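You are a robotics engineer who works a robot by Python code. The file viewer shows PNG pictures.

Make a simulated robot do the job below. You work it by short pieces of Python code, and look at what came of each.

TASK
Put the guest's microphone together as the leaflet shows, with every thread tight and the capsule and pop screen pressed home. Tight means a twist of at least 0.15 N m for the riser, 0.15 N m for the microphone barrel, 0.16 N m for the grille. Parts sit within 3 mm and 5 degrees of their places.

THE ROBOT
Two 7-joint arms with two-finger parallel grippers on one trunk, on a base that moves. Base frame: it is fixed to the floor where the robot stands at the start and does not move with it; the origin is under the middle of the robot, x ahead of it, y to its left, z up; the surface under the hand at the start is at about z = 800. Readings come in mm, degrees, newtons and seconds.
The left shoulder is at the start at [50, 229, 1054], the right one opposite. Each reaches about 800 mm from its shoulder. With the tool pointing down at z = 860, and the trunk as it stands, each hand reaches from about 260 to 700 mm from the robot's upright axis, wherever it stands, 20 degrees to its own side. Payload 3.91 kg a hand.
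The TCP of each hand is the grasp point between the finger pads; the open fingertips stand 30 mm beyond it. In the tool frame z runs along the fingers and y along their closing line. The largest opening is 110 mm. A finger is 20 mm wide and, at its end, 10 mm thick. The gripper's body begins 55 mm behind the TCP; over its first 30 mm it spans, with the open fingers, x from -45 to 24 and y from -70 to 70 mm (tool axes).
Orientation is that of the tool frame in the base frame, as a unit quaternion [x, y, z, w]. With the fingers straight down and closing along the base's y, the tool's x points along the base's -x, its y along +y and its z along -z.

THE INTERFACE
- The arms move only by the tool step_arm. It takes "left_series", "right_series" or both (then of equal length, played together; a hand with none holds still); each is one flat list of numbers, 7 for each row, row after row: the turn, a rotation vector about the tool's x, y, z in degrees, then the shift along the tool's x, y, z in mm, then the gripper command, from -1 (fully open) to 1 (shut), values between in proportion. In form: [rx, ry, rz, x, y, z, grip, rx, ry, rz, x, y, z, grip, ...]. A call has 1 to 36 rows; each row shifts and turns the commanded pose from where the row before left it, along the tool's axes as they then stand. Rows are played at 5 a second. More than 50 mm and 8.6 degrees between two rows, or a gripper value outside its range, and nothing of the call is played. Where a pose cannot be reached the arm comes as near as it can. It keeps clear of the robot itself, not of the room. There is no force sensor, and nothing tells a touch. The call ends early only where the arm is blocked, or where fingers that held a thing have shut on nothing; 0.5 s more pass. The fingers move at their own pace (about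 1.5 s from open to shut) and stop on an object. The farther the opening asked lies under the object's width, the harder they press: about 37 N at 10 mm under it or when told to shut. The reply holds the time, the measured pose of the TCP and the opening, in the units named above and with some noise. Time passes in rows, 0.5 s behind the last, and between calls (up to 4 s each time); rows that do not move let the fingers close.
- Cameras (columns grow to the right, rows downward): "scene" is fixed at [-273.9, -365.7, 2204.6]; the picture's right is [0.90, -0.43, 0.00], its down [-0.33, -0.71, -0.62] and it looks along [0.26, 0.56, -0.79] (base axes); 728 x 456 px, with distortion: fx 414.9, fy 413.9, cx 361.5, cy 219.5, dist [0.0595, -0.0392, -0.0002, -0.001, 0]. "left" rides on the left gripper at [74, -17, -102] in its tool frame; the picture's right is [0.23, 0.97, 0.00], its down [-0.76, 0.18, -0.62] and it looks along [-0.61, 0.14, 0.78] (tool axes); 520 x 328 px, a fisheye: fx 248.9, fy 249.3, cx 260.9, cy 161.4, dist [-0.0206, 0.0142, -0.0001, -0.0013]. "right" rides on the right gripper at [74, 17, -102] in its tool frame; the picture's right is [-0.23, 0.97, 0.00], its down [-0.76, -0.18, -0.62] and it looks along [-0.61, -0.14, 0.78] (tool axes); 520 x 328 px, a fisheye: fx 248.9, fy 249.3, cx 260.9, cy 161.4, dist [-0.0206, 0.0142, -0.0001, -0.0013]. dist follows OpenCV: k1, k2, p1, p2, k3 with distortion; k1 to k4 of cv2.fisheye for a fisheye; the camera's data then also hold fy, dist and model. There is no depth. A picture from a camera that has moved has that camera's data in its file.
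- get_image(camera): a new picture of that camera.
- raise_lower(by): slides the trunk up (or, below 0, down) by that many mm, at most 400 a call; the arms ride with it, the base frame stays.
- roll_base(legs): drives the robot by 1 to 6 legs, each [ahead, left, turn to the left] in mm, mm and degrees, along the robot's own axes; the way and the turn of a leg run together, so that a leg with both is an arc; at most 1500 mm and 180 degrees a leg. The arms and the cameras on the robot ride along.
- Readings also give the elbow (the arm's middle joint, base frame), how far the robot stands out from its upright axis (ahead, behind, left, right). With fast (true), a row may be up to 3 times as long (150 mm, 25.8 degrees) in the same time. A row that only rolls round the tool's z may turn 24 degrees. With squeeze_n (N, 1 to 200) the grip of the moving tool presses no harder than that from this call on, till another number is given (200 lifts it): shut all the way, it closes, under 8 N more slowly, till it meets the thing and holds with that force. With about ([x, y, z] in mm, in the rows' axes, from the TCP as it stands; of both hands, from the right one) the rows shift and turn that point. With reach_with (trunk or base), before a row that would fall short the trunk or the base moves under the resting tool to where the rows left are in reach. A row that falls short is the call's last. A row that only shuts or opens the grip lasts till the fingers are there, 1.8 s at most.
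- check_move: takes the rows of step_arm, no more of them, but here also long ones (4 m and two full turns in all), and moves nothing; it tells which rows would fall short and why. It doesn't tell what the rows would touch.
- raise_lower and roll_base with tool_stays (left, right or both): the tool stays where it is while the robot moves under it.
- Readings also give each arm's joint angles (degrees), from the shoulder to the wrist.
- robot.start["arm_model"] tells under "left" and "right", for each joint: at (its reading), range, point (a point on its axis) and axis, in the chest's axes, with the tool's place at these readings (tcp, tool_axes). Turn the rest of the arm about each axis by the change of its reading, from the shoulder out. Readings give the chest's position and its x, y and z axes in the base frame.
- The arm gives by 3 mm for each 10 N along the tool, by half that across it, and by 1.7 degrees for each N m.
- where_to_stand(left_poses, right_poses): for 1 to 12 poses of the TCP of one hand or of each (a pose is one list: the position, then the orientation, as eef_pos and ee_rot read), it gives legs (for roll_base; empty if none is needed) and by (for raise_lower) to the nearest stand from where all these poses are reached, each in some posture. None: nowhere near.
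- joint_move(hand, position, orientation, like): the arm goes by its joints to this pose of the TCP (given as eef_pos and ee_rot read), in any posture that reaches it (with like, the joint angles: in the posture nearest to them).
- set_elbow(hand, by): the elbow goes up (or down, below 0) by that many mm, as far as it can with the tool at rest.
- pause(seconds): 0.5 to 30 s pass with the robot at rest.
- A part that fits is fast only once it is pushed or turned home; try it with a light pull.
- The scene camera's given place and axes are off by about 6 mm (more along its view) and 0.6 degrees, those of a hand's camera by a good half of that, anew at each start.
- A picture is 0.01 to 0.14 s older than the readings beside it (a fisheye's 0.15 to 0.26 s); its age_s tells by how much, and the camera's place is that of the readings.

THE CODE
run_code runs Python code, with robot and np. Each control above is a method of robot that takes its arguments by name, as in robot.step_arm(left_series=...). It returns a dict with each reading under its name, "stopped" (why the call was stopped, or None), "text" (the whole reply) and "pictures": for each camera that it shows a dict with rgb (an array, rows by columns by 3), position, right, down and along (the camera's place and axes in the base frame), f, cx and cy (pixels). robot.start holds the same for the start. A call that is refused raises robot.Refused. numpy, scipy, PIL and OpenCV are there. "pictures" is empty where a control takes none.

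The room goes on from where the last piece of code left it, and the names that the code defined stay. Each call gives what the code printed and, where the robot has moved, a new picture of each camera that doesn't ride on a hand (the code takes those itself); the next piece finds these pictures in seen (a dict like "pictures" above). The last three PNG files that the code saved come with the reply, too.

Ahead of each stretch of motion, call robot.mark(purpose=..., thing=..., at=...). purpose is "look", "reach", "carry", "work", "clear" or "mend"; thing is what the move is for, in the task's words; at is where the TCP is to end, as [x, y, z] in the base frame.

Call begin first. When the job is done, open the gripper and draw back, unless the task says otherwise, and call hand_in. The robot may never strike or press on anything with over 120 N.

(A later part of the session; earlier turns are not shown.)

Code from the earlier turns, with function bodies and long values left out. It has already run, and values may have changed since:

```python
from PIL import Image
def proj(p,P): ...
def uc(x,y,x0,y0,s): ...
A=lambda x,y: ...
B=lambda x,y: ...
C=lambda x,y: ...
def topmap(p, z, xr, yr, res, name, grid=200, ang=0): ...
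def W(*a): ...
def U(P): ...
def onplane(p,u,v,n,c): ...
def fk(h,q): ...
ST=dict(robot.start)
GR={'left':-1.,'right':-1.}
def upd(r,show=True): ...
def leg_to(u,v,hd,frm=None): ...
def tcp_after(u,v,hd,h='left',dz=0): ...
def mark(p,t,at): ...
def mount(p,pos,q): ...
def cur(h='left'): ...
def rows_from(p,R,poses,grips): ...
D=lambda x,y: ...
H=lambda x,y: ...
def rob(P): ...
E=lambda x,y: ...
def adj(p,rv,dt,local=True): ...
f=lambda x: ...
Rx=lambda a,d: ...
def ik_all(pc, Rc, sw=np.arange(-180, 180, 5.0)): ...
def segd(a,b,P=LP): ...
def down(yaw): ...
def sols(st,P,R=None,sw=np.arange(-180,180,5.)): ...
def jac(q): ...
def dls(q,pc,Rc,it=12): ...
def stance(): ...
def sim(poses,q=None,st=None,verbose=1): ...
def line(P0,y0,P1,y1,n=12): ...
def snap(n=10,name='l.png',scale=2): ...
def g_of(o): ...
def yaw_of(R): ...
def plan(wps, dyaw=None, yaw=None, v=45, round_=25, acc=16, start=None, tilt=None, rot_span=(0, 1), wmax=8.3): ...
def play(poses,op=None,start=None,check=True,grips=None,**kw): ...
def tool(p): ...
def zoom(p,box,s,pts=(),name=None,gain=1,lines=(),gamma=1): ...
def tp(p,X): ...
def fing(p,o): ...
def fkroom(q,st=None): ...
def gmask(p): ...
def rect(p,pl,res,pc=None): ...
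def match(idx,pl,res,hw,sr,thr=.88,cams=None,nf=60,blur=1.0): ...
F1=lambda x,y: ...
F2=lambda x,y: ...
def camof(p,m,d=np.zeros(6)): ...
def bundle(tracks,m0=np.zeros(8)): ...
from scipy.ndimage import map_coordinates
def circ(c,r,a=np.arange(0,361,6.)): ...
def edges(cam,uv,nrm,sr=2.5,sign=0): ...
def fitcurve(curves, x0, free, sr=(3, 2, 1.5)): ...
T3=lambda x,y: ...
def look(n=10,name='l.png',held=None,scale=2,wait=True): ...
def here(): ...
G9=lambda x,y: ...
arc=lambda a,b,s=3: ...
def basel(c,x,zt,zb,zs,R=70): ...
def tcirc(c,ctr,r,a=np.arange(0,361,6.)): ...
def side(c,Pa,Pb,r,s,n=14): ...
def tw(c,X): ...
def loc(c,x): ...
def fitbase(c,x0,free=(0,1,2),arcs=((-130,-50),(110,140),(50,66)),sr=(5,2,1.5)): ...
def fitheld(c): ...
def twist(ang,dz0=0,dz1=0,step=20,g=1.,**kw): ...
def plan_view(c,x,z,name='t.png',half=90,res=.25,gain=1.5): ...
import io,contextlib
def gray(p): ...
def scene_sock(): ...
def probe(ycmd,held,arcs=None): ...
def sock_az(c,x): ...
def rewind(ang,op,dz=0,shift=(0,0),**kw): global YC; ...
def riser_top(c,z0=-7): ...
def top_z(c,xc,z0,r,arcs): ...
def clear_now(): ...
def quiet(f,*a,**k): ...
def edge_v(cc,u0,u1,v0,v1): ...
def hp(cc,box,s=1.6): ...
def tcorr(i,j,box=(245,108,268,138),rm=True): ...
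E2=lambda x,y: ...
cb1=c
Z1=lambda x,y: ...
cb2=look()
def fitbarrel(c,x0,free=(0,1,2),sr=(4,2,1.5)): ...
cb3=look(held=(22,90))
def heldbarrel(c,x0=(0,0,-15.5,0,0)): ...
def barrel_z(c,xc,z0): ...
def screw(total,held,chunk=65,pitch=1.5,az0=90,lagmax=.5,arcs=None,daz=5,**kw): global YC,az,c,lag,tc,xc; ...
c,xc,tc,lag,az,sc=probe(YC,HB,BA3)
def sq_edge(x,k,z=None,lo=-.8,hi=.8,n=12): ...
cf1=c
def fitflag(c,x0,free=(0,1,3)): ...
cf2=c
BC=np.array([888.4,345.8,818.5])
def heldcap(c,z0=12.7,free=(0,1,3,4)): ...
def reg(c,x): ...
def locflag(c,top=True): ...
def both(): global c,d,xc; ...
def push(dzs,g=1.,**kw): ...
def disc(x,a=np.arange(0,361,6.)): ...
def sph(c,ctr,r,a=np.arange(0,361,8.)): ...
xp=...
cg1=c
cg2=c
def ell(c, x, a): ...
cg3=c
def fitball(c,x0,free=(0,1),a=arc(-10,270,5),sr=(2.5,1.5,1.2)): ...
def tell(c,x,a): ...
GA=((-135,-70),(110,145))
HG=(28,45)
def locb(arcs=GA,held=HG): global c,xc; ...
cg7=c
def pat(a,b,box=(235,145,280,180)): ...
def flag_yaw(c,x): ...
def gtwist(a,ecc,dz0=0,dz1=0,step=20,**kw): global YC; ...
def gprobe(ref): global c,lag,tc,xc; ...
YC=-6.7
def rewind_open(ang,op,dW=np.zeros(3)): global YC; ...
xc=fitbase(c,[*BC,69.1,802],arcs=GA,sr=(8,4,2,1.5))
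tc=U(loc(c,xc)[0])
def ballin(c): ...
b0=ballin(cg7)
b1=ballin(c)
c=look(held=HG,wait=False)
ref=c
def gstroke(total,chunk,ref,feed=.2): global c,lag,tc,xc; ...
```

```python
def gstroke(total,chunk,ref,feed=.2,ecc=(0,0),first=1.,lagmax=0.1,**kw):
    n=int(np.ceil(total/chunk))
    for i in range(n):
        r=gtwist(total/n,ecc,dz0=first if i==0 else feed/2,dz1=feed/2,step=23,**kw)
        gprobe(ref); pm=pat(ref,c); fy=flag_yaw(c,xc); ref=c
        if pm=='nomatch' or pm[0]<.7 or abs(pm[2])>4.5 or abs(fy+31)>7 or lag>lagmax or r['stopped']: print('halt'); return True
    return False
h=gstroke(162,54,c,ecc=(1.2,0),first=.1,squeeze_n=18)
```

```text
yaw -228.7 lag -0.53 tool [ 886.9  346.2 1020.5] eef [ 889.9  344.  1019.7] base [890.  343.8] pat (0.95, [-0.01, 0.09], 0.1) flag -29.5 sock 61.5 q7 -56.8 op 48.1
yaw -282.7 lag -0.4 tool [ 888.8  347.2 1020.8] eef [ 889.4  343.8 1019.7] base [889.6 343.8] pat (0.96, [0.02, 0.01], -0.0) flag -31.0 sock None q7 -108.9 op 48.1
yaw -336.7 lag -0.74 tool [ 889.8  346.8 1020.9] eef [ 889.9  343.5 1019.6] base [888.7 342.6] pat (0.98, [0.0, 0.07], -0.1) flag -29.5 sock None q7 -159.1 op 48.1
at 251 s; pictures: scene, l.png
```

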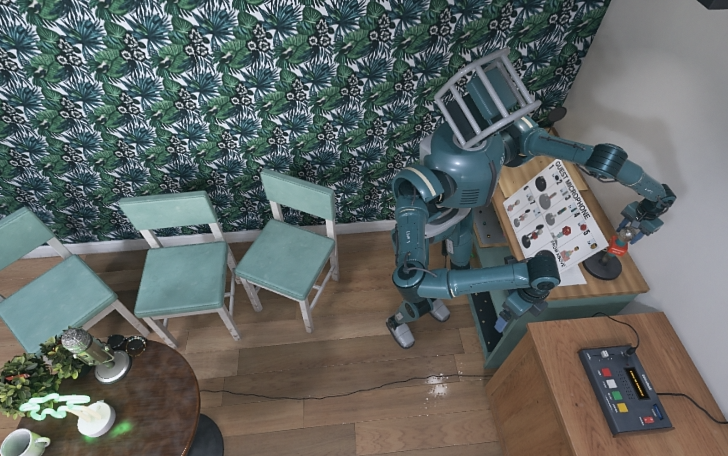

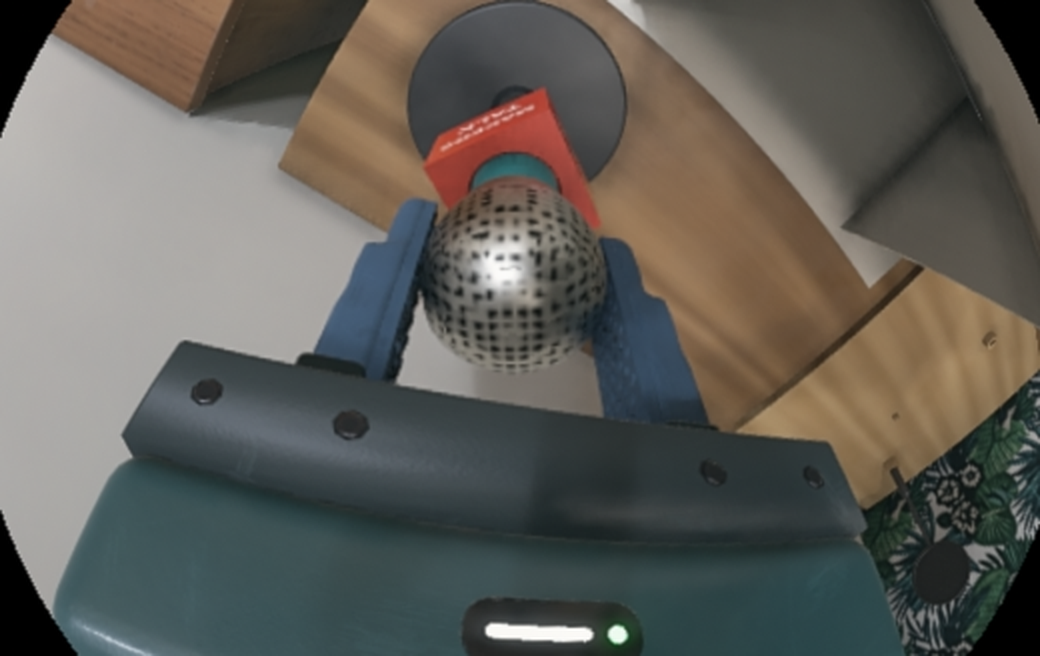

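```python
YC-=.5
def regrip(ang,ecc,dz,sq=18):
    global c,ref,xc,tc
    rewind_open(ang,64,down(YC).apply([ecc[0],ecc[1],dz]))
    c=look(held=HG,wait=False); xc=quiet(fitbase,c,[*BC,69.1,802],arcs=GA,sr=(8,4,2,1.5)); tc=U(loc(c,xc)[0])
    e=np.array([888.5,346.0])-tc[:2]; assert np.hypot(*e)<3.5
    s=down(YC).inv().apply(W(e[0],e[1],0))*.8
    upd(robot.step_arm(left_series=[0,0,0,float(s[0]),float(s[1]),0,1],squeeze_n=sq),False); GR['left']=1.
    c=quiet(look,held=HG,wait=False); ref=c; gprobe(ref)
regrip(330,(1.2,0),-1)
h=gstroke(324,54,ref,first=.5,lagmax=.35)
```

```text
t 255.4 stopped None | L tcp room [ 890.   342.8 1018.7] open 63.8 q [96.6, -16.2, 107.2, 87.6, 82.6, 74.6, 163.1] elbow [ 599.5  310.9 1285.3] | base room [280.8 529.5] -59.5 chest [ 282.6  533.3 1254.5] out [531.0, 295.0, 480.0, 504.0]
pic 116 tool [ 890.8  342.6 1020.2] yaw -6.91 tilt [0.21, -0.41] eef [ 890.   342.8 1018.7] fk [ 890.5  343.8 1018.3] op 63.8
tool by base [ 888.8  345.6 1020.5]
yaw -7.2 lag 0.23 tool [ 890.6  345.7 1020.9] eef [ 889.6  342.8 1019.2] base [887.3 343.5] pat (1.0, [-0.0, -0.0], -0.0) flag -28.0 sock None q7 163.0 op 48.0
yaw -61.2 lag 0.31 tool [ 890.2  345.  1019.5] eef [ 889.5  342.  1019.3] base [887.7 343.4] pat (0.98, [-0.03, -0.11], 0.0) flag -27.5 sock 62.0 q7 109.0 op 47.9
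yaw -115.2 lag -0.15 tool [ 888.9  344.2 1019.9] eef [ 889.   342.  1019.1] base [889.6 343.9] pat (0.97, [-0.01, -0.14], 0.1) flag -32.5 sock 60.0 q7 55.3 op 47.9
yaw -169.2 lag 0.24 tool [ 887.2  344.4 1020.1] eef [ 888.1  343.1 1017.8] base [890.1 345.6] pat (0.93, [-0.0, -0.07], -0.1) flag -29.0 sock 60.5 q7 2.2 op 47.9
yaw -223.2 lag -0.04 tool [ 886.1  346.7 1019.9] eef [ 887.9  344.6 1018.3] base [891.  342.4] pat (0.93, [0.02, 0.12], -0.1) flag -31.0 sock 60.5 q7 -51.3 op 47.9
yaw -277.2 lag 0.01 tool [ 887.9  347.6 1019.7] eef [ 888.3  344.5 1018.6] base [889.9 342.8] pat (0.96, [0.01, 0.01], 0.1) flag -31.0 sock None q7 -103.2 op 47.9
yaw -331.2 lag -0.04 tool [ 889.5  347.3 1020. ] eef [ 889.9  344.3 1018.2] base [888.2 342.8] pat (0.98, [0.01, 0.05], -0.1) flag -30.5 sock None q7 -154.1 op 47.9
at 263 s; pictures: scene, l.png
```

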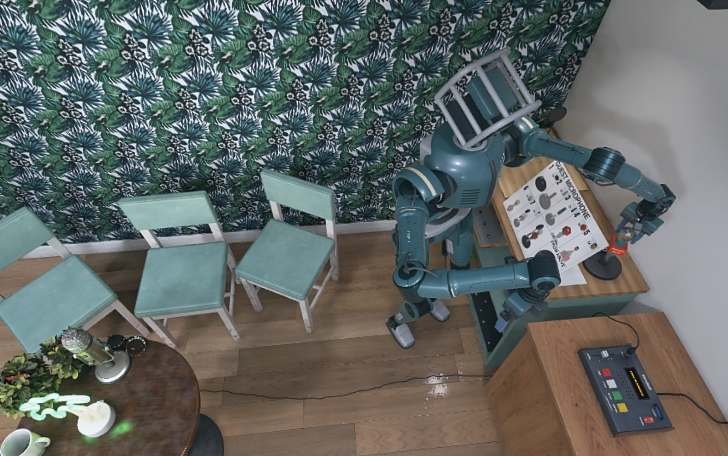

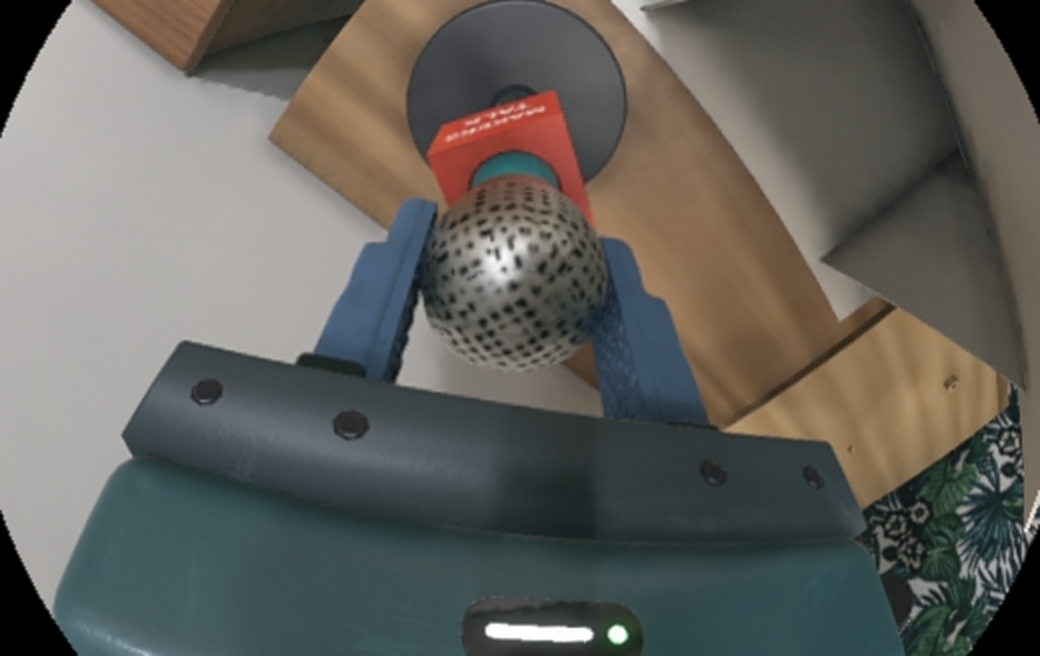

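```python
regrip(330,(0,0),-.5)
h=gstroke(330,55,ref,first=.5,lagmax=.45)
```

```text
t 267.6 stopped None | L tcp room [ 890.3  344.2 1018.2] open 63.7 q [96.1, -16.3, 106.6, 87.9, 83.4, 75.2, 168.6] elbow [ 597.8  309.8 1282.9] | base room [280.8 529.5] -59.5 chest [ 283.   532.5 1254.2] out [531.0, 295.0, 477.0, 503.0]
pic 125 tool [ 890.7  344.3 1020.3] yaw -1.0 tilt [0.03, -0.34] eef [ 890.3  344.2 1018.2] fk [ 890.2  344.  1017.4] op 63.7
tool by base [ 889.7  344.8 1019.2]
yaw -1.2 lag 0.05 tool [ 889.2  347.2 1018.9] eef [ 887.7  344.4 1017.1] base [887.1 343.3] pat (1.0, [0.0, -0.0], -0.0) flag -26.5 sock None q7 168.3 op 48.1
yaw -56.2 lag 0.25 tool [ 889.7  346.4 1017.7] eef [ 887.6  344.5 1017. ] base [887.9 344.5] pat (0.98, [-0.08, -0.13], -0.1) flag -30.0 sock 60.0 q7 113.6 op 48.0
yaw -111.2 lag 0.16 tool [ 889.   345.1 1017.8] eef [ 887.9  344.2 1016.8] base [888.4 345.3] pat (0.96, [0.01, -0.01], 0.0) flag -29.0 sock 63.0 q7 58.9 op 48.0
yaw -166.2 lag 0.03 tool [ 887.8  344.8 1017.9] eef [ 887.7  344.2 1016.7] base [890.1 344.9] pat (0.93, [-0.02, -0.03], -0.0) flag -33.0 sock 60.0 q7 4.5 op 48.0
yaw -221.2 lag 0.08 tool [ 886.9  346.1 1018.8] eef [ 890.1  344.6 1015.8] base [890.8 343.9] pat (0.93, [-0.01, -0.01], -0.0) flag -30.5 sock 60.5 q7 -49.6 op 48.0
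yaw -276.2 lag 0.15 tool [ 887.8  346.6 1017.7] eef [ 890.1  344.3 1015.7] base [890.4 343.6] pat (0.95, [0.02, 0.02], 0.0) flag -30.0 sock None q7 -102.4 op 48.0
yaw -331.2 lag 0.1 tool [ 888.   347.3 1017.8] eef [ 889.7  344.8 1015.5] base [890.  342.1] pat (0.97, [0.02, 0.01], -0.0) flag -36.0 sock None q7 -155.1 op 48.0
at 276 s; pictures: scene, l.png
```

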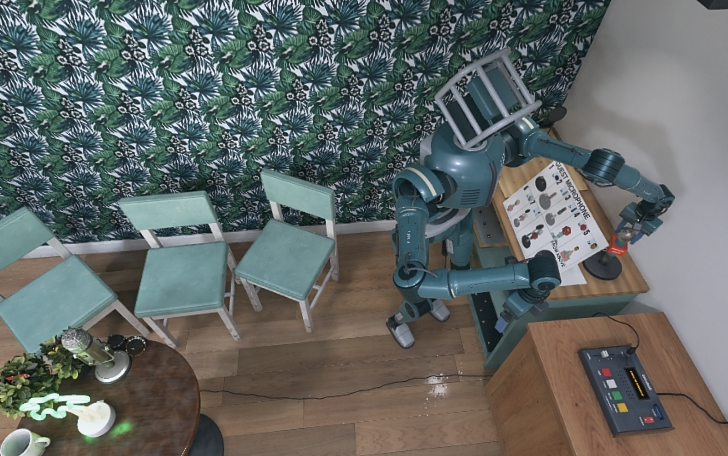

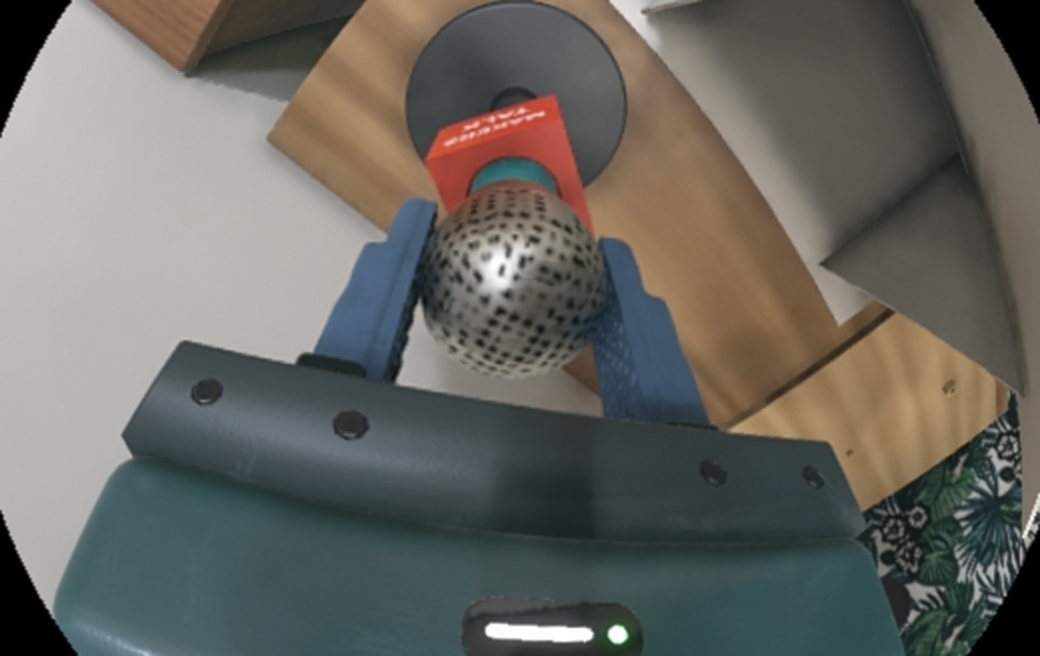

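```python
regrip(330,(0,0),-1.,sq=25)
h=gstroke(100,50,ref,first=3.,lagmax=.5)
if not h: h=gstroke(125,25,c,first=.05,feed=.1,lagmax=.5)
```

```text
t 280.9 stopped None | L tcp room [ 887.2  344.1 1017.7] open 64.1 q [96.2, -16.6, 106.6, 88.3, 83.4, 75.4, 168.3] elbow [ 597.1  309.8 1282.3] | base room [280.7 529.5] -59.5 chest [ 283.8  533.  1254.3] out [530.0, 295.0, 475.0, 503.0]
pic 134 tool [ 887.1  343.6 1017.8] yaw -1.14 tilt [0.08, -0.06] eef [ 887.2  344.1 1017.7] fk [ 888.8  344.5 1018. ] op 64.1
tool by base [ 887.9  346.9 1020.3]
yaw -1.2 lag 0.03 tool [ 889.   346.8 1018.5] eef [ 889.   343.8 1017.2] base [888.5 343.3] pat (1.0, [-0.0, -0.0], 0.0) flag -28.5 sock None q7 168.4 op 48.0
yaw -51.2 lag 0.39 tool [ 889.6  346.4 1018. ] eef [ 889.1  344.1 1017. ] base [887.3 343.8] pat (0.99, [0.01, 0.02], -0.0) flag -29.0 sock 60.0 q7 119.0 op 47.8
yaw -101.2 lag 0.5 tool [ 888.6  345.  1017.9] eef [ 889.   344.  1016.9] base [889.2 345.3] pat (0.97, [0.06, -0.03], 0.0) flag -31.0 sock 59.5 q7 69.2 op 47.8
halt
at 284 s; pictures: scene, l.png
```

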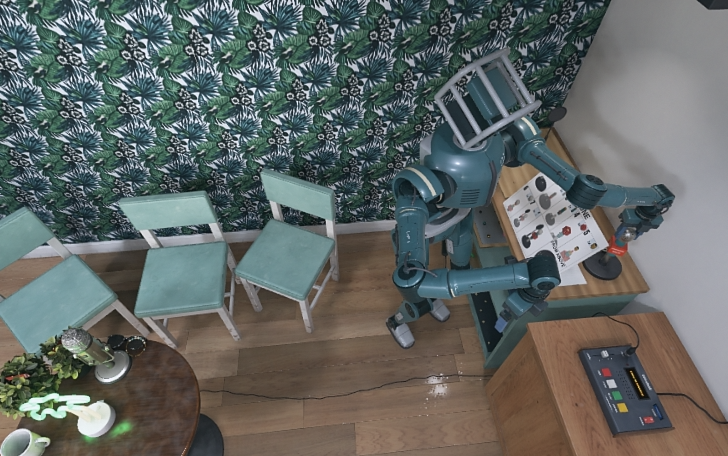

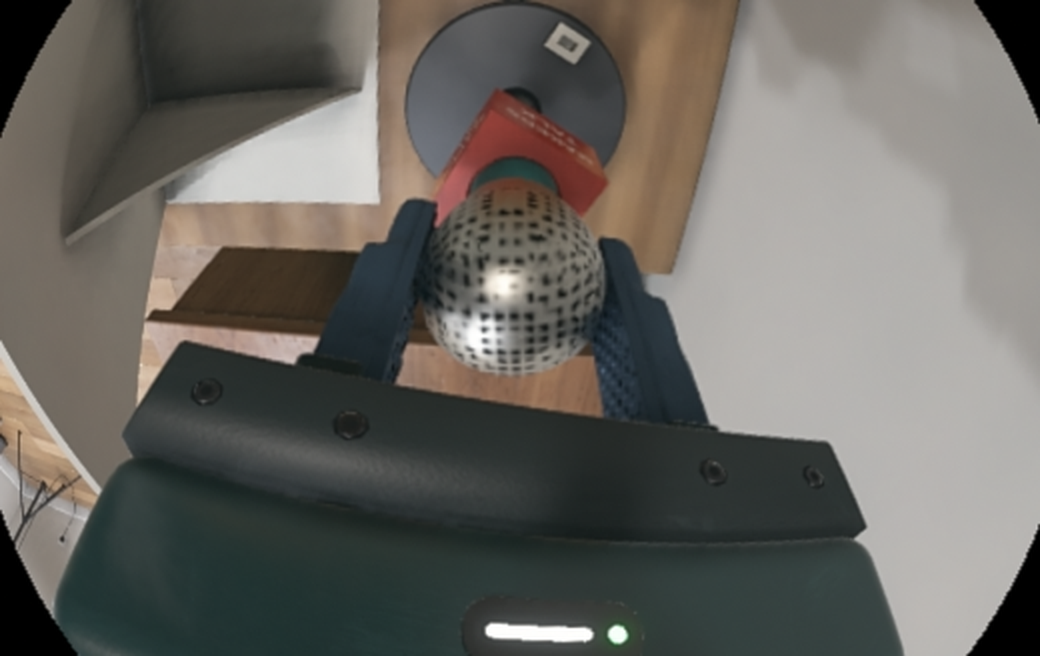

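```python
for i in range(7):
    ref=c
    upd(robot.step_arm(left_series=[0,0,6,0,0,0,1, 0,0,8,0,0,0,1, 0,0,5,0,0,0,1, 0,0,1,0,0,0,1]),False); YC-=20
    gprobe(ref); pm=pat(ref,c); az=sock_az(c,xc)[0]
    if pm=='nomatch' or pm[0]<.7 or abs(pm[2])>2.5 or lag>.95 or (az is not None and az<57): print('halt'); break
```

```text
yaw -121.2 lag 0.7 tool [ 888.3  344.9 1018.3] eef [ 889.1  343.9 1016.9] base [889.2 345.6] pat (0.97, [-0.01, 0.01], -0.0) flag -30.5 sock 61.5 q7 49.7 op 47.8
yaw -141.2 lag 1.74 tool [ 888.4  344.2 1017.9] eef [ 887.8  344.5 1017.4] base [888.8 345.8] pat (0.95, [-0.11, -1.29], -2.2) flag -28.5 sock 62.5 q7 30.8 op 48.2
halt
at 286 s; pictures: scene, l.png
```

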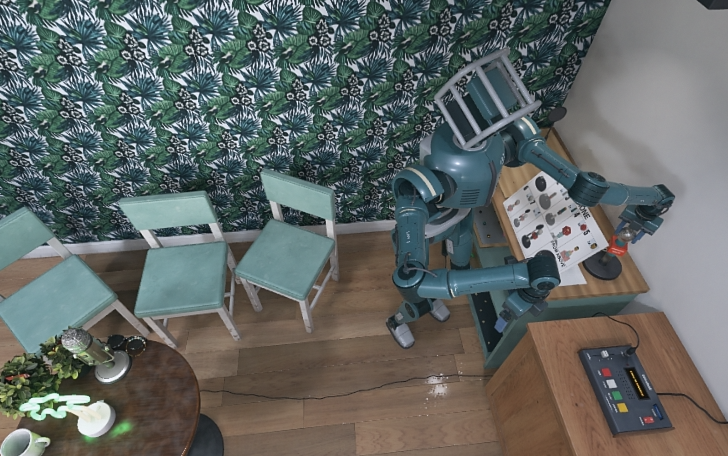

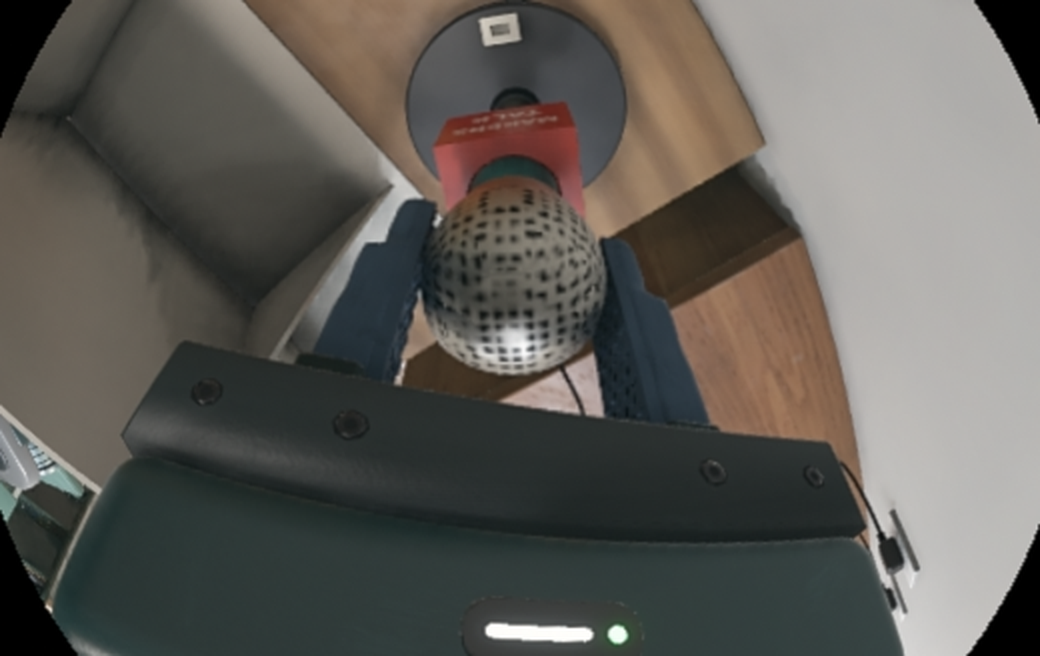

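```python
upd(robot.step_arm(left_series=[0,0,-1,0,0,-2,1, 0,0,0,0,0,0,g_of(66)])); GR['left']=g_of(66)
c=look(held=HG,wait=False); xc=fitbase(c,[*BC,69.1,802],arcs=((-135,-80),(90,140)),sr=(8,4,2,1.5)); print(sock_az(c,xc),flag_yaw(c,xc)); cg9=c
mark('reach','pop screen',W(903,1023,1036))
st=c['tool']; st=((st[0]+cur()[0])/2,down(yaw_of(st[1])))
ps=plan([(888.5,345,1125),(895,700,1125),(902.5,1022,1112)],start=st,yaw=-1,round_=30,rot_span=(0.1,.95)); q=sim(ps)
ex=line((902.5,1022,1112),-1,(902.5,1023,1036),-1,4); sim(ex,q)
t=robot.check_move(left_series=rows_from(*st,ps+ex,[g_of(66)]*(len(ps)+4)))['text']; print(t); assert 'every row' in t
play(ps,start=st,grips=[g_of(66)]*5+[g_of(34)]*(len(ps)-5)); YC=-1
c=look(); cs1=c
zoom(c,(190,0,330,170),7,name='l2.png',gain=1.8,lines=[proj(c,disc(xp))])
```

```text
t 287.1 stopped None | L tcp room [ 888.6  343.2 1015.8] open 66.0 q [100.4, -14.9, 112.9, 88.1, 78.6, 70.3, 30.3] elbow [ 604.5  314.4 1303.9] | base room [280.8 529.5] -59.5 chest [ 281.6  532.5 1254.1] out [529.0, 295.0, 523.0, 503.0]
pic 141 tool [ 889.   344.3 1016.5] yaw -140.04 tilt [-0.05, -0.21] eef [ 888.6  343.2 1015.8] fk [ 887.5  344.1 1014.8] op 66.0
fit [889.46, 345.62, 817.91, 69.1, 802.0] n 30 med 0.11
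(62.5, 81) -30.0
sim end [ 902.5 1022.  1112. ] q [123.4  82.   55.   45.5  88.2  94.4 109.5] elbow [ 778.9  749.  1278.3] minclear 74 maxstep 10.2 err 0.1
sim end [ 902.5 1023.  1036. ] q [126.   83.1  71.6  45.8  74.8  80.5 110.2] elbow [ 777.2  753.3 1270.1] minclear 146 maxstep 4.9 err 0.0
every row is in reach
t 292.0 stopped None | L tcp room [ 903.  1021.2 1110.7] open 33.9 q [123.1, 81.9, 55.9, 46.0, 87.7, 94.2, 109.3] elbow [ 778.8  749.3 1278.1] | base room [280.7 529.5] -59.5 chest [ 283.   532.8 1254.2] out [527.0, 295.0, 832.0, 504.0]
  rows 22 miss [ 0.5 -0.8 -1.3] [-0.2  0.1  0.1]
pic 142 tool [ 901.9 1022.2 1111.2] yaw -0.77 tilt [-0.06, -0.09] eef [ 902.8 1021.4 1110.8] fk [ 902.1 1022.2 1110.1] op 33.9
at 292 s; pictures: scene, l.png, l2.png
```

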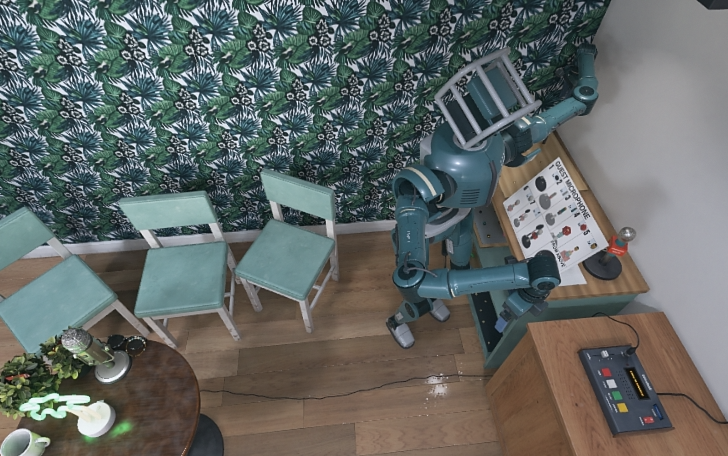

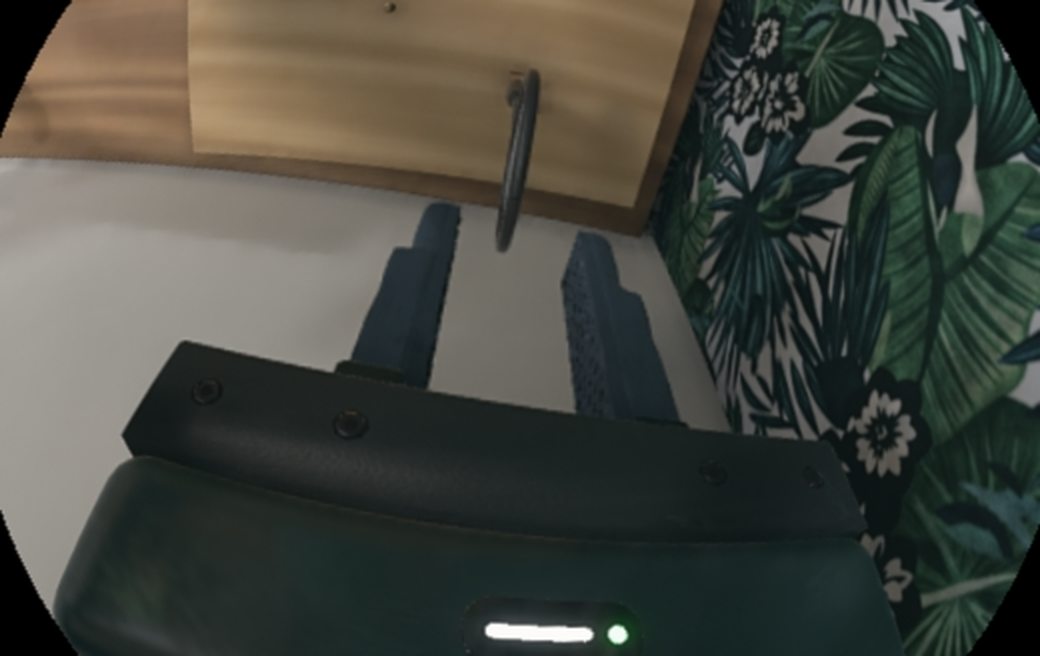

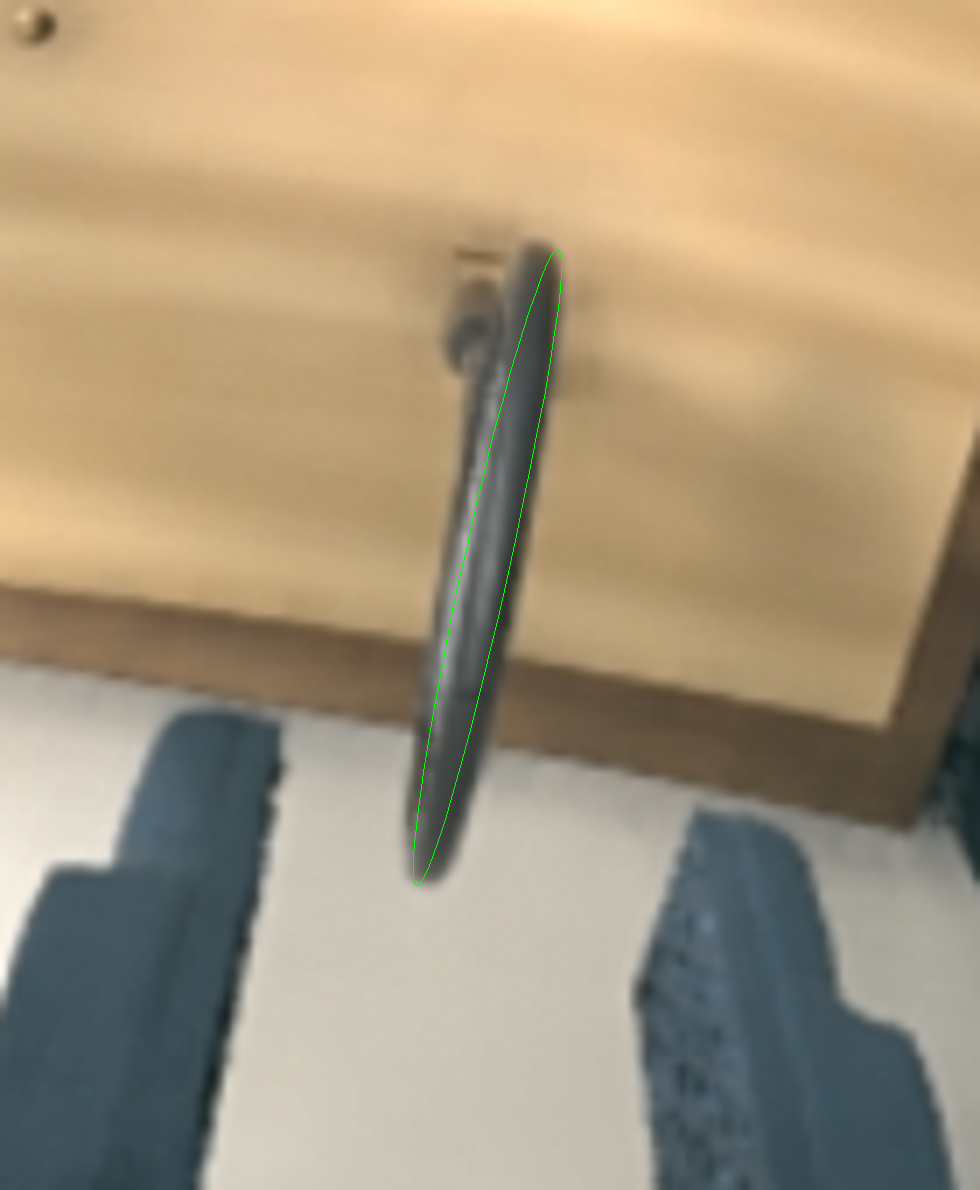

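```python
def torus(c,x,a):
    P=disc(x,a); t=disc(x,a+.5)-disc(x,a-.5); d=P-c['position']; n=np.cross(t,d); n/=np.linalg.norm(n,axis=1)[:,None]
    ph=np.radians(x[3]); nn=W(-np.sin(ph),np.cos(ph),0); s=np.sign((W(np.array(x[:3]))-c['position'])@nn)
    return P-s*n*x[5]
chk=torus(cb1,[*xp[:4],40,3],np.array([90.])); print(U(chk))
xt_=fitcurve([(cs1,lambda x:torus(cs1,x,arc(-40,235,3))),(cb1,lambda x:torus(cb1,x,arc(60,262,5))),(cg1,lambda x:torus(cg1,x,arc(200,262,5))),(cg1,lambda x:torus(cg1,x,arc(280,360,5)))],[*xp[:3],1.7,40,3],range(6),sr=(4,3,2,1.5))
xt1=fitcurve([(cs1,lambda x:torus(cs1,x,arc(-40,235,3)))],xt_,(0,1,3))
def axisfit(cams,z0,z1,r,x0):
    return fitcurve([(q,lambda x,q=q,s=s:side(q,W(x[0],x[1],z0),W(x[0],x[1],z1),x[2],s)) for q in cams for s in(-1,1)],[*x0,r],range(3),sr=(3,2,1.5))
xsl=axisfit([cg1,cg2,cg3,cf1,cf2,cb2,cb3],835,868,7,(904,1023.5))
xst=axisfit([cg1,cg2,cf1,cb2,cb1],890,935,3,(904,1023.5))
Image.fromarray(np.hstack([zoom(cs1,(235,25,285,135),8,gain=1.8,lines=[proj(cs1,torus(cs1,xt1,arc(0,360,2))),proj(cs1,circ([*xsl[:2],829],xsl[2]))]),zoom(cg3,(380,70,490,180),8,gain=1.8,lines=[proj(cg3,circ([*xsl[:2],z],xsl[2])) for z in (813.3,829,873)])])).save('l2.png')
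zoom(cf2,(410,60,510,150),10,gain=1.8,name='l0.png')
```

```text
[[ 902.6 1023.9 1043.9]]
fit [901.65, 1022.15, 1002.09, 1.63, 39.85, 2.69] n 140 med 0.17
fit [901.84, 1022.14, 1002.09, 1.56, 39.85, 2.69] n 84 med 0.12
fit [902.86, 1023.56, 6.86] n 147 med 0.22
fit [902.78, 1023.96, 3.03] n 108 med 0.29
at 292 s; pictures: l2.png, l0.png
```

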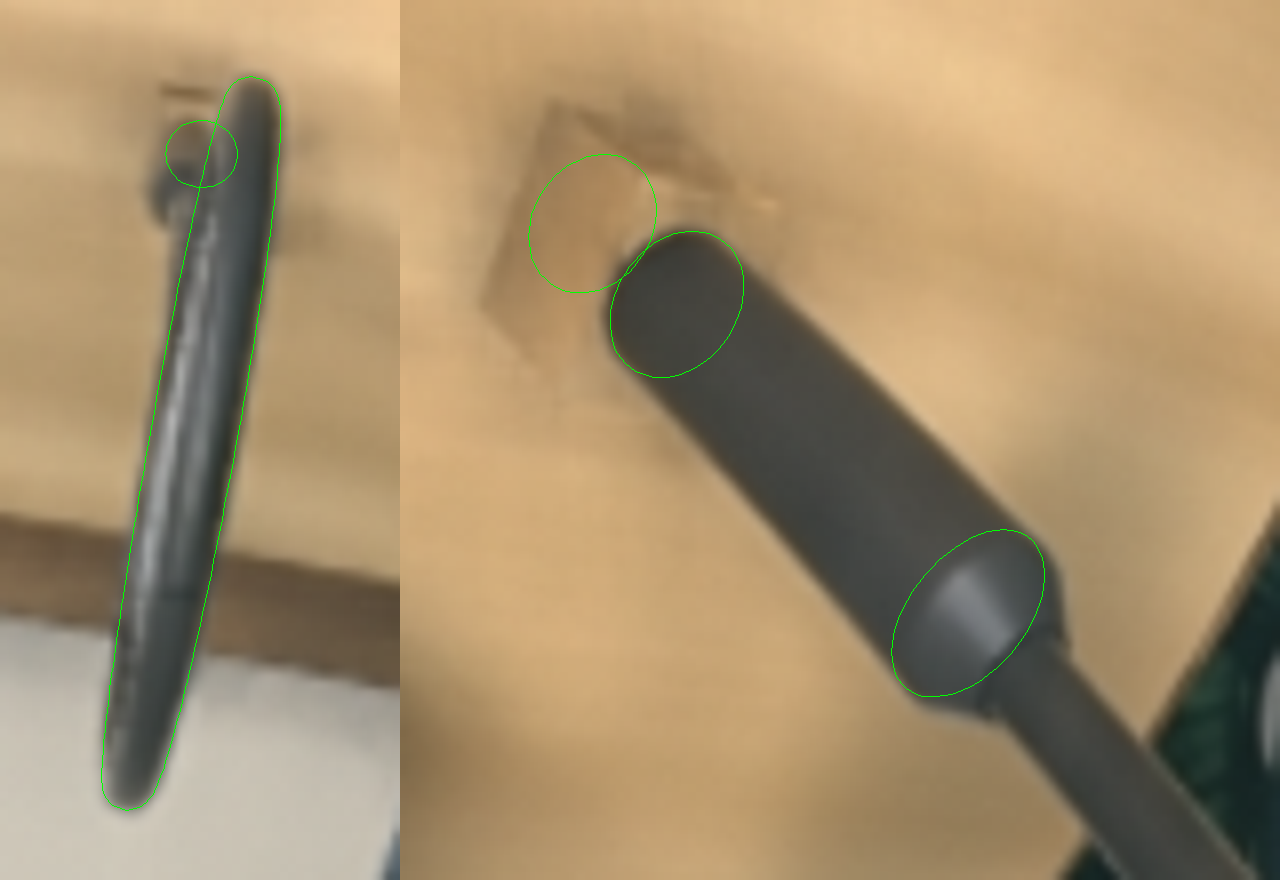

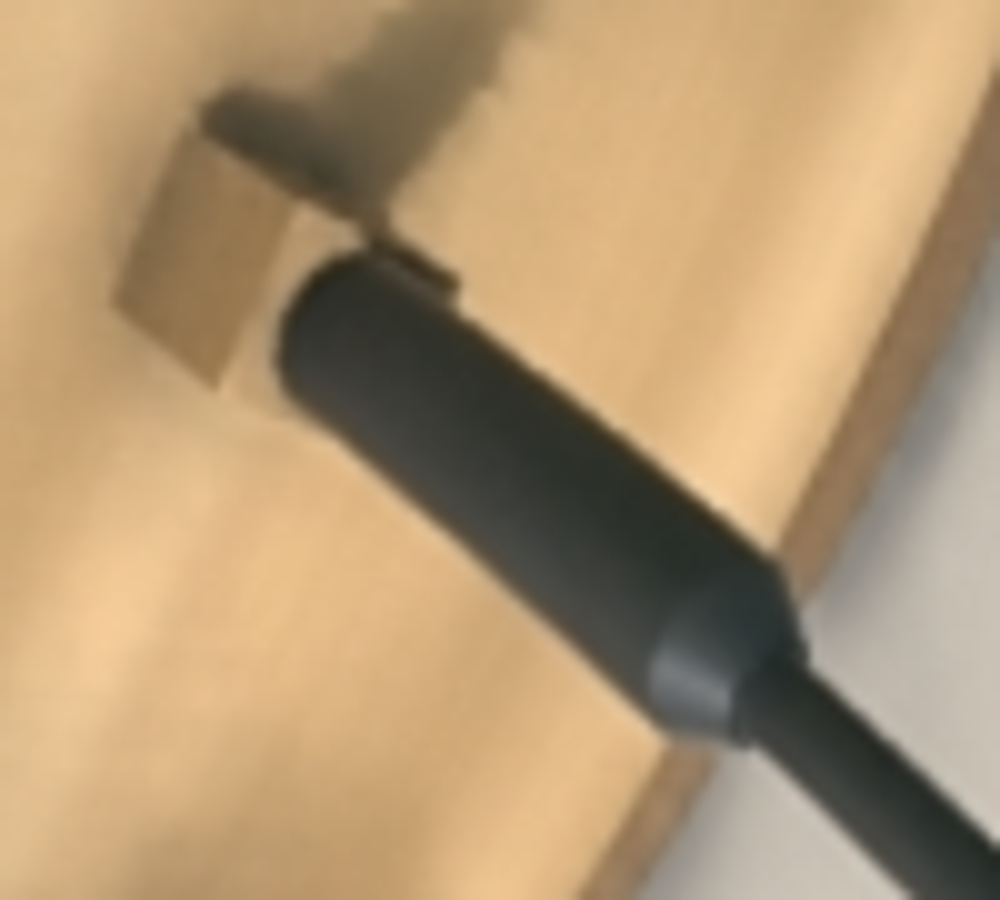

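```python
st=(cs1['tool'][0],down(-.8)); YC=1.6
ps=plan([(901.9,1022.2,1052)],start=st,yaw=YC,v=20,acc=8); play(ps,start=st,op=26)
c=look(); cs2=c
xt2=fitcurve([(c,lambda x:torus(c,x,arc(-20,235,3)))],xt1,(0,1,2,3),sr=(5,3,2,1.5)); e=xt2[:3]-U(c['tool'][0]); print(e)
zoom(c,(200,10,320,200),6,name='l2.png',gain=1.8,lines=[proj(c,torus(c,xt2,arc(0,360,2)))])
```

```text
t 294.0 stopped None | L tcp room [ 901.  1020.4 1052.3] open 25.0 q [124.8, 81.6, 69.9, 48.0, 76.8, 82.7, 111.6] elbow [ 780.5  747.5 1277. ] | base room [280.7 529.5] -59.5 chest [ 283.   532.7 1254.2] out [527.0, 295.0, 828.0, 504.0]
  rows 5 miss [-0.9 -1.8  0.3] [-0.2 -0.   0.2]
pic 143 tool [ 901.3 1021.1 1053. ] yaw 1.76 tilt [-0.13, -0.19] eef [ 900.9 1020.6 1052.4] fk [ 900.5 1021.  1050.9] op 25.0
fit [902.54, 1022.53, 1002.51, 1.47, 39.85, 2.69] n 83 med 0.12
[  1.2   1.4 -50.5]
at 295 s; pictures: scene, l.png, l2.png
```

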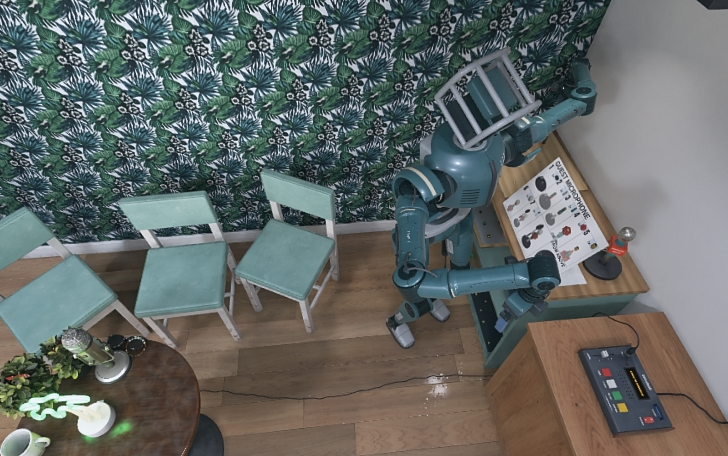

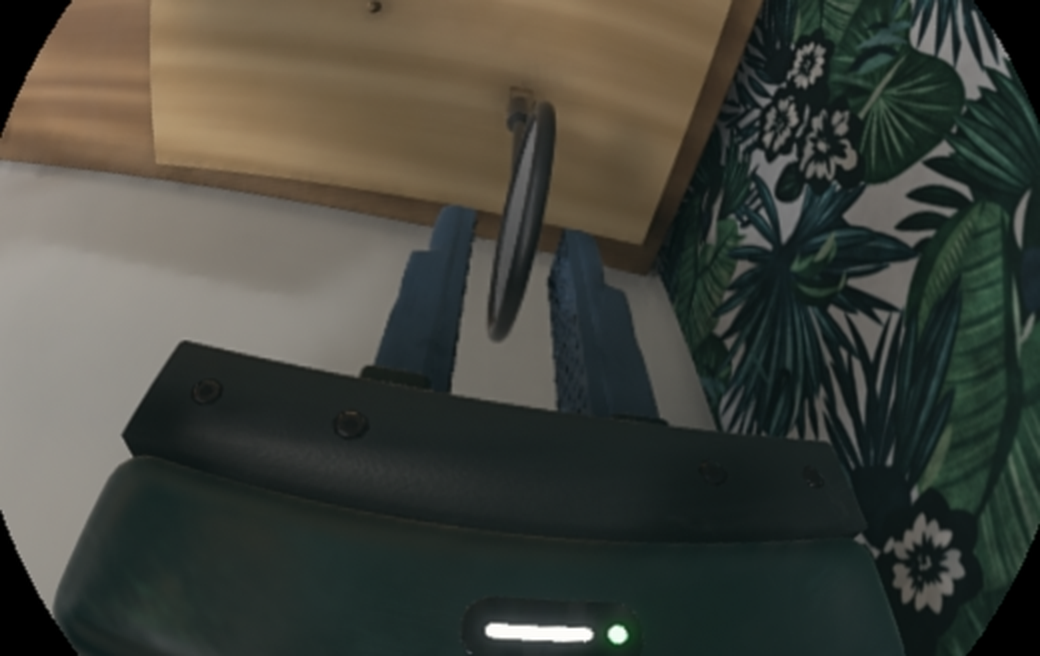

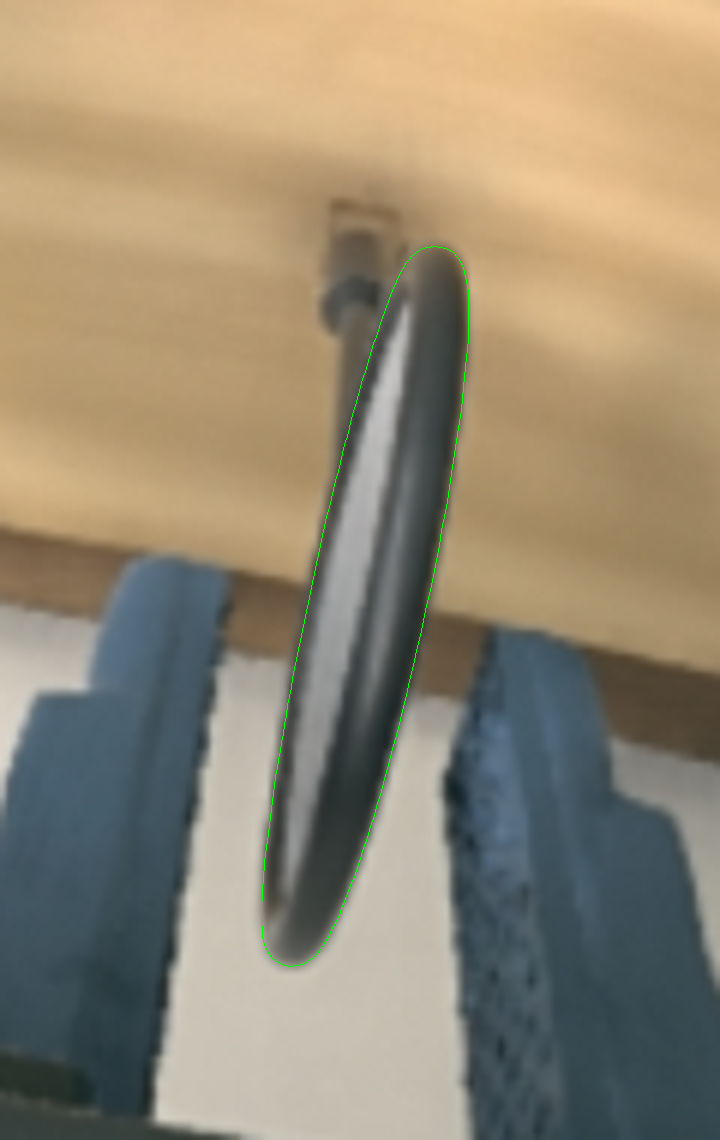

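```python
st=(c['tool'][0],down(1.7)); YC=1.55
ps=plan([(xt2[0],xt2[1],xt2[2]+38)],start=st,v=8,acc=5,yaw=YC)
play(ps+[ps[-1]],start=st,grips=[g_of(18)]*len(ps)+[1.],squeeze_n=200)
c=look(); cs3=c
def heldpop(c,z=38,sr=(5,3,2,1.5)):
    x=fitcurve([(c,lambda x:torus(c,x,arc(150,232,3))),(c,lambda x:torus(c,x,arc(15,50,3)))],[*U(tw(c,[0,0,z])),yaw_of(c['tool'][1]),*xt1[4:]],(0,1,2,3),sr=sr)
    r=c['tool'][1].inv().apply(W(x[:3])-c['tool'][0]); print('  ring in tool',r,round(x[3]-yaw_of(c['tool'][1]),2)); return r
heldpop(c); assert 2<ST['left_opening']<8
mark('carry','pop screen',W(913.3,393.5,1048))
push([-4,-7,-9,-10,-6])
c=look(); cs4=c; heldpop(c)
Image.fromarray(np.hstack([zoom(q,(230,30,300,190),6,gain=1.8,lines=[proj(q,tcirc(q,[0,0,z],7)) for z in(211,167)]) for q in (cs3,cs4)])).save('l2.png')
```

```text
t 296.0 stopped None | L tcp room [ 904.2 1022.8 1040.9] open 5.3 q [125.1, 83.0, 71.3, 45.8, 75.7, 81.6, 112.3] elbow [ 777.7  752.7 1271. ] | base room [280.8 529.5] -59.5 chest [ 283.   532.8 1254.2] out [527.0, 295.0, 832.0, 504.0]
  rows 4 miss [1.7 0.3 0.4] [-0.2  0.1 -0.3]
pic 144 tool [ 904.  1022.8 1041.6] yaw 1.19 tilt [-0.17, -0.08] eef [ 904.4 1022.7 1040.9] fk [ 903.6 1023.1 1040. ] op 5.2
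fit [903.05, 1022.41, 1000.95, 1.0, 39.85, 2.69] n 29 med 0.18
  ring in tool [ 1.  -0.2 40.7] -0.18
t 297.8 stopped None | L tcp room [ 902.2 1023.5 1077.2] open 5.2 q [123.3, 82.3, 64.2, 45.9, 81.9, 87.9, 111.7] elbow [ 780.5  751.4 1276.9] | base room [280.8 529.5] -59.5 chest [ 282.9  532.8 1254.2] out [527.0, 295.0, 832.0, 504.0]
pic 145 tool [ 902.9 1023.5 1076.1] yaw 1.13 tilt [-0.26, 0.06] eef [ 902.  1023.5 1076.8] fk [ 903.2 1023.9 1075.1] op 5.2
fit [901.7, 1023.25, 1035.38, 1.18, 39.85, 2.69] n 31 med 0.18
  ring in tool [ 1.2 -0.  40.8] 0.05
at 298 s; pictures: scene, l.png, l2.png
```

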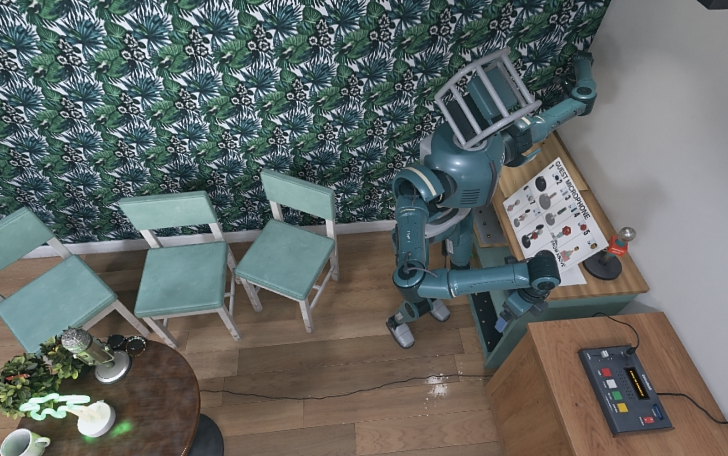

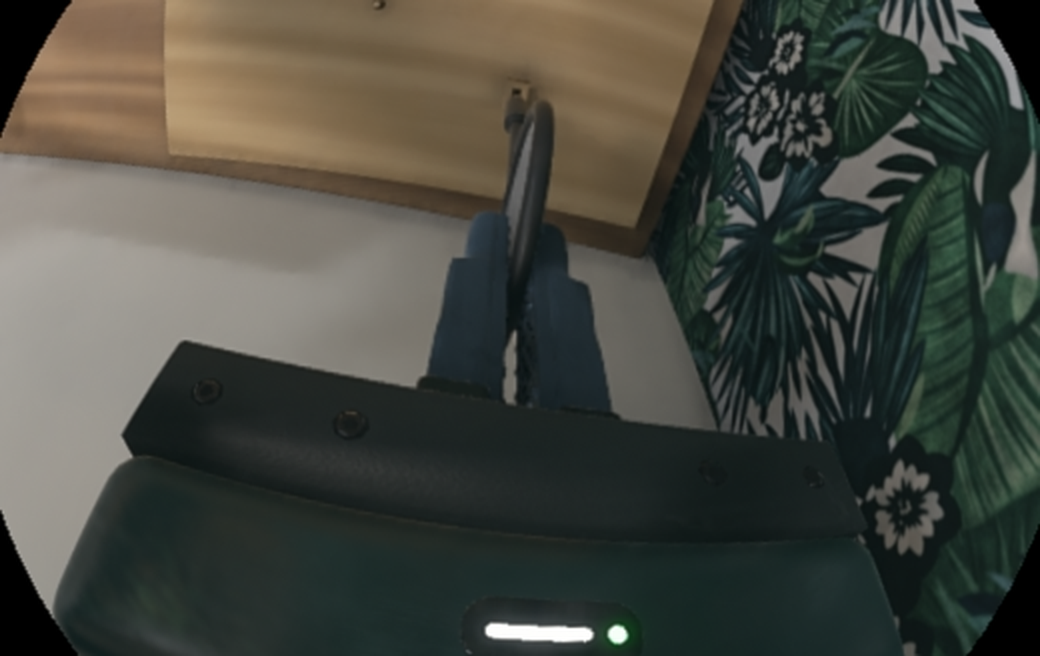

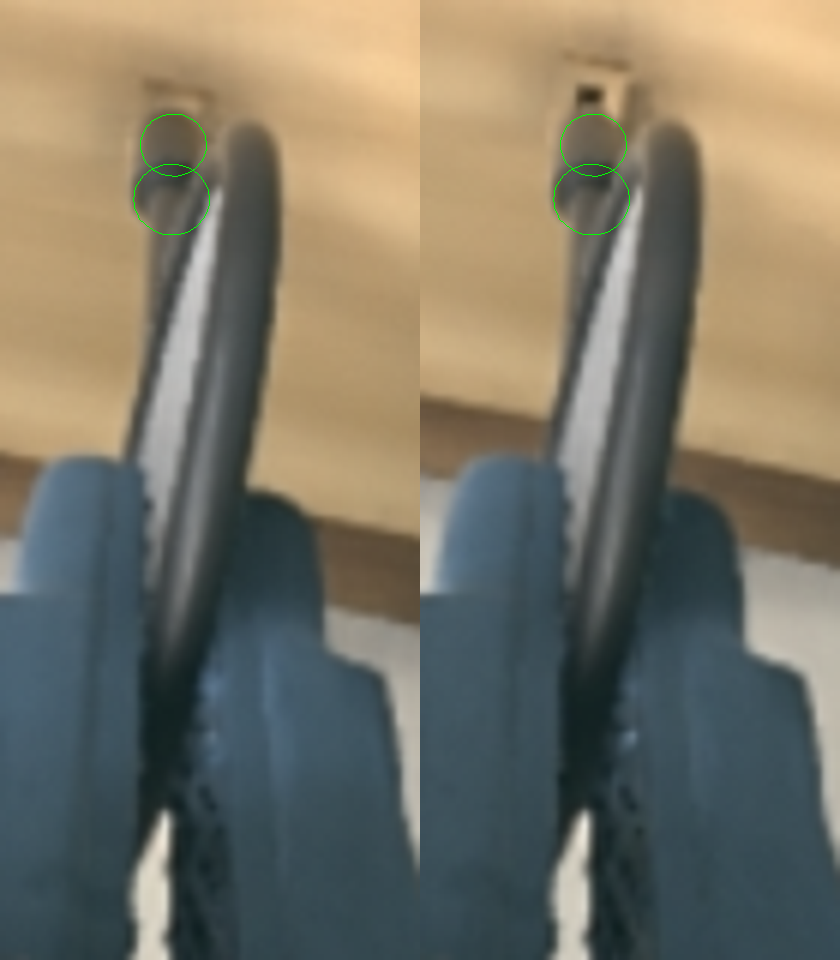

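```python
print(here())
```

```text
(array([1198.5,  653. , 1076.1]), Rotation.from_matrix(array([[-0.9,  0.3, -0. ],
                            [ 0.3,  0.9, -0. ],
                            [ 0. , -0. , -1. ]])))
at 298 s; pictures: none, as the robot has not moved
```

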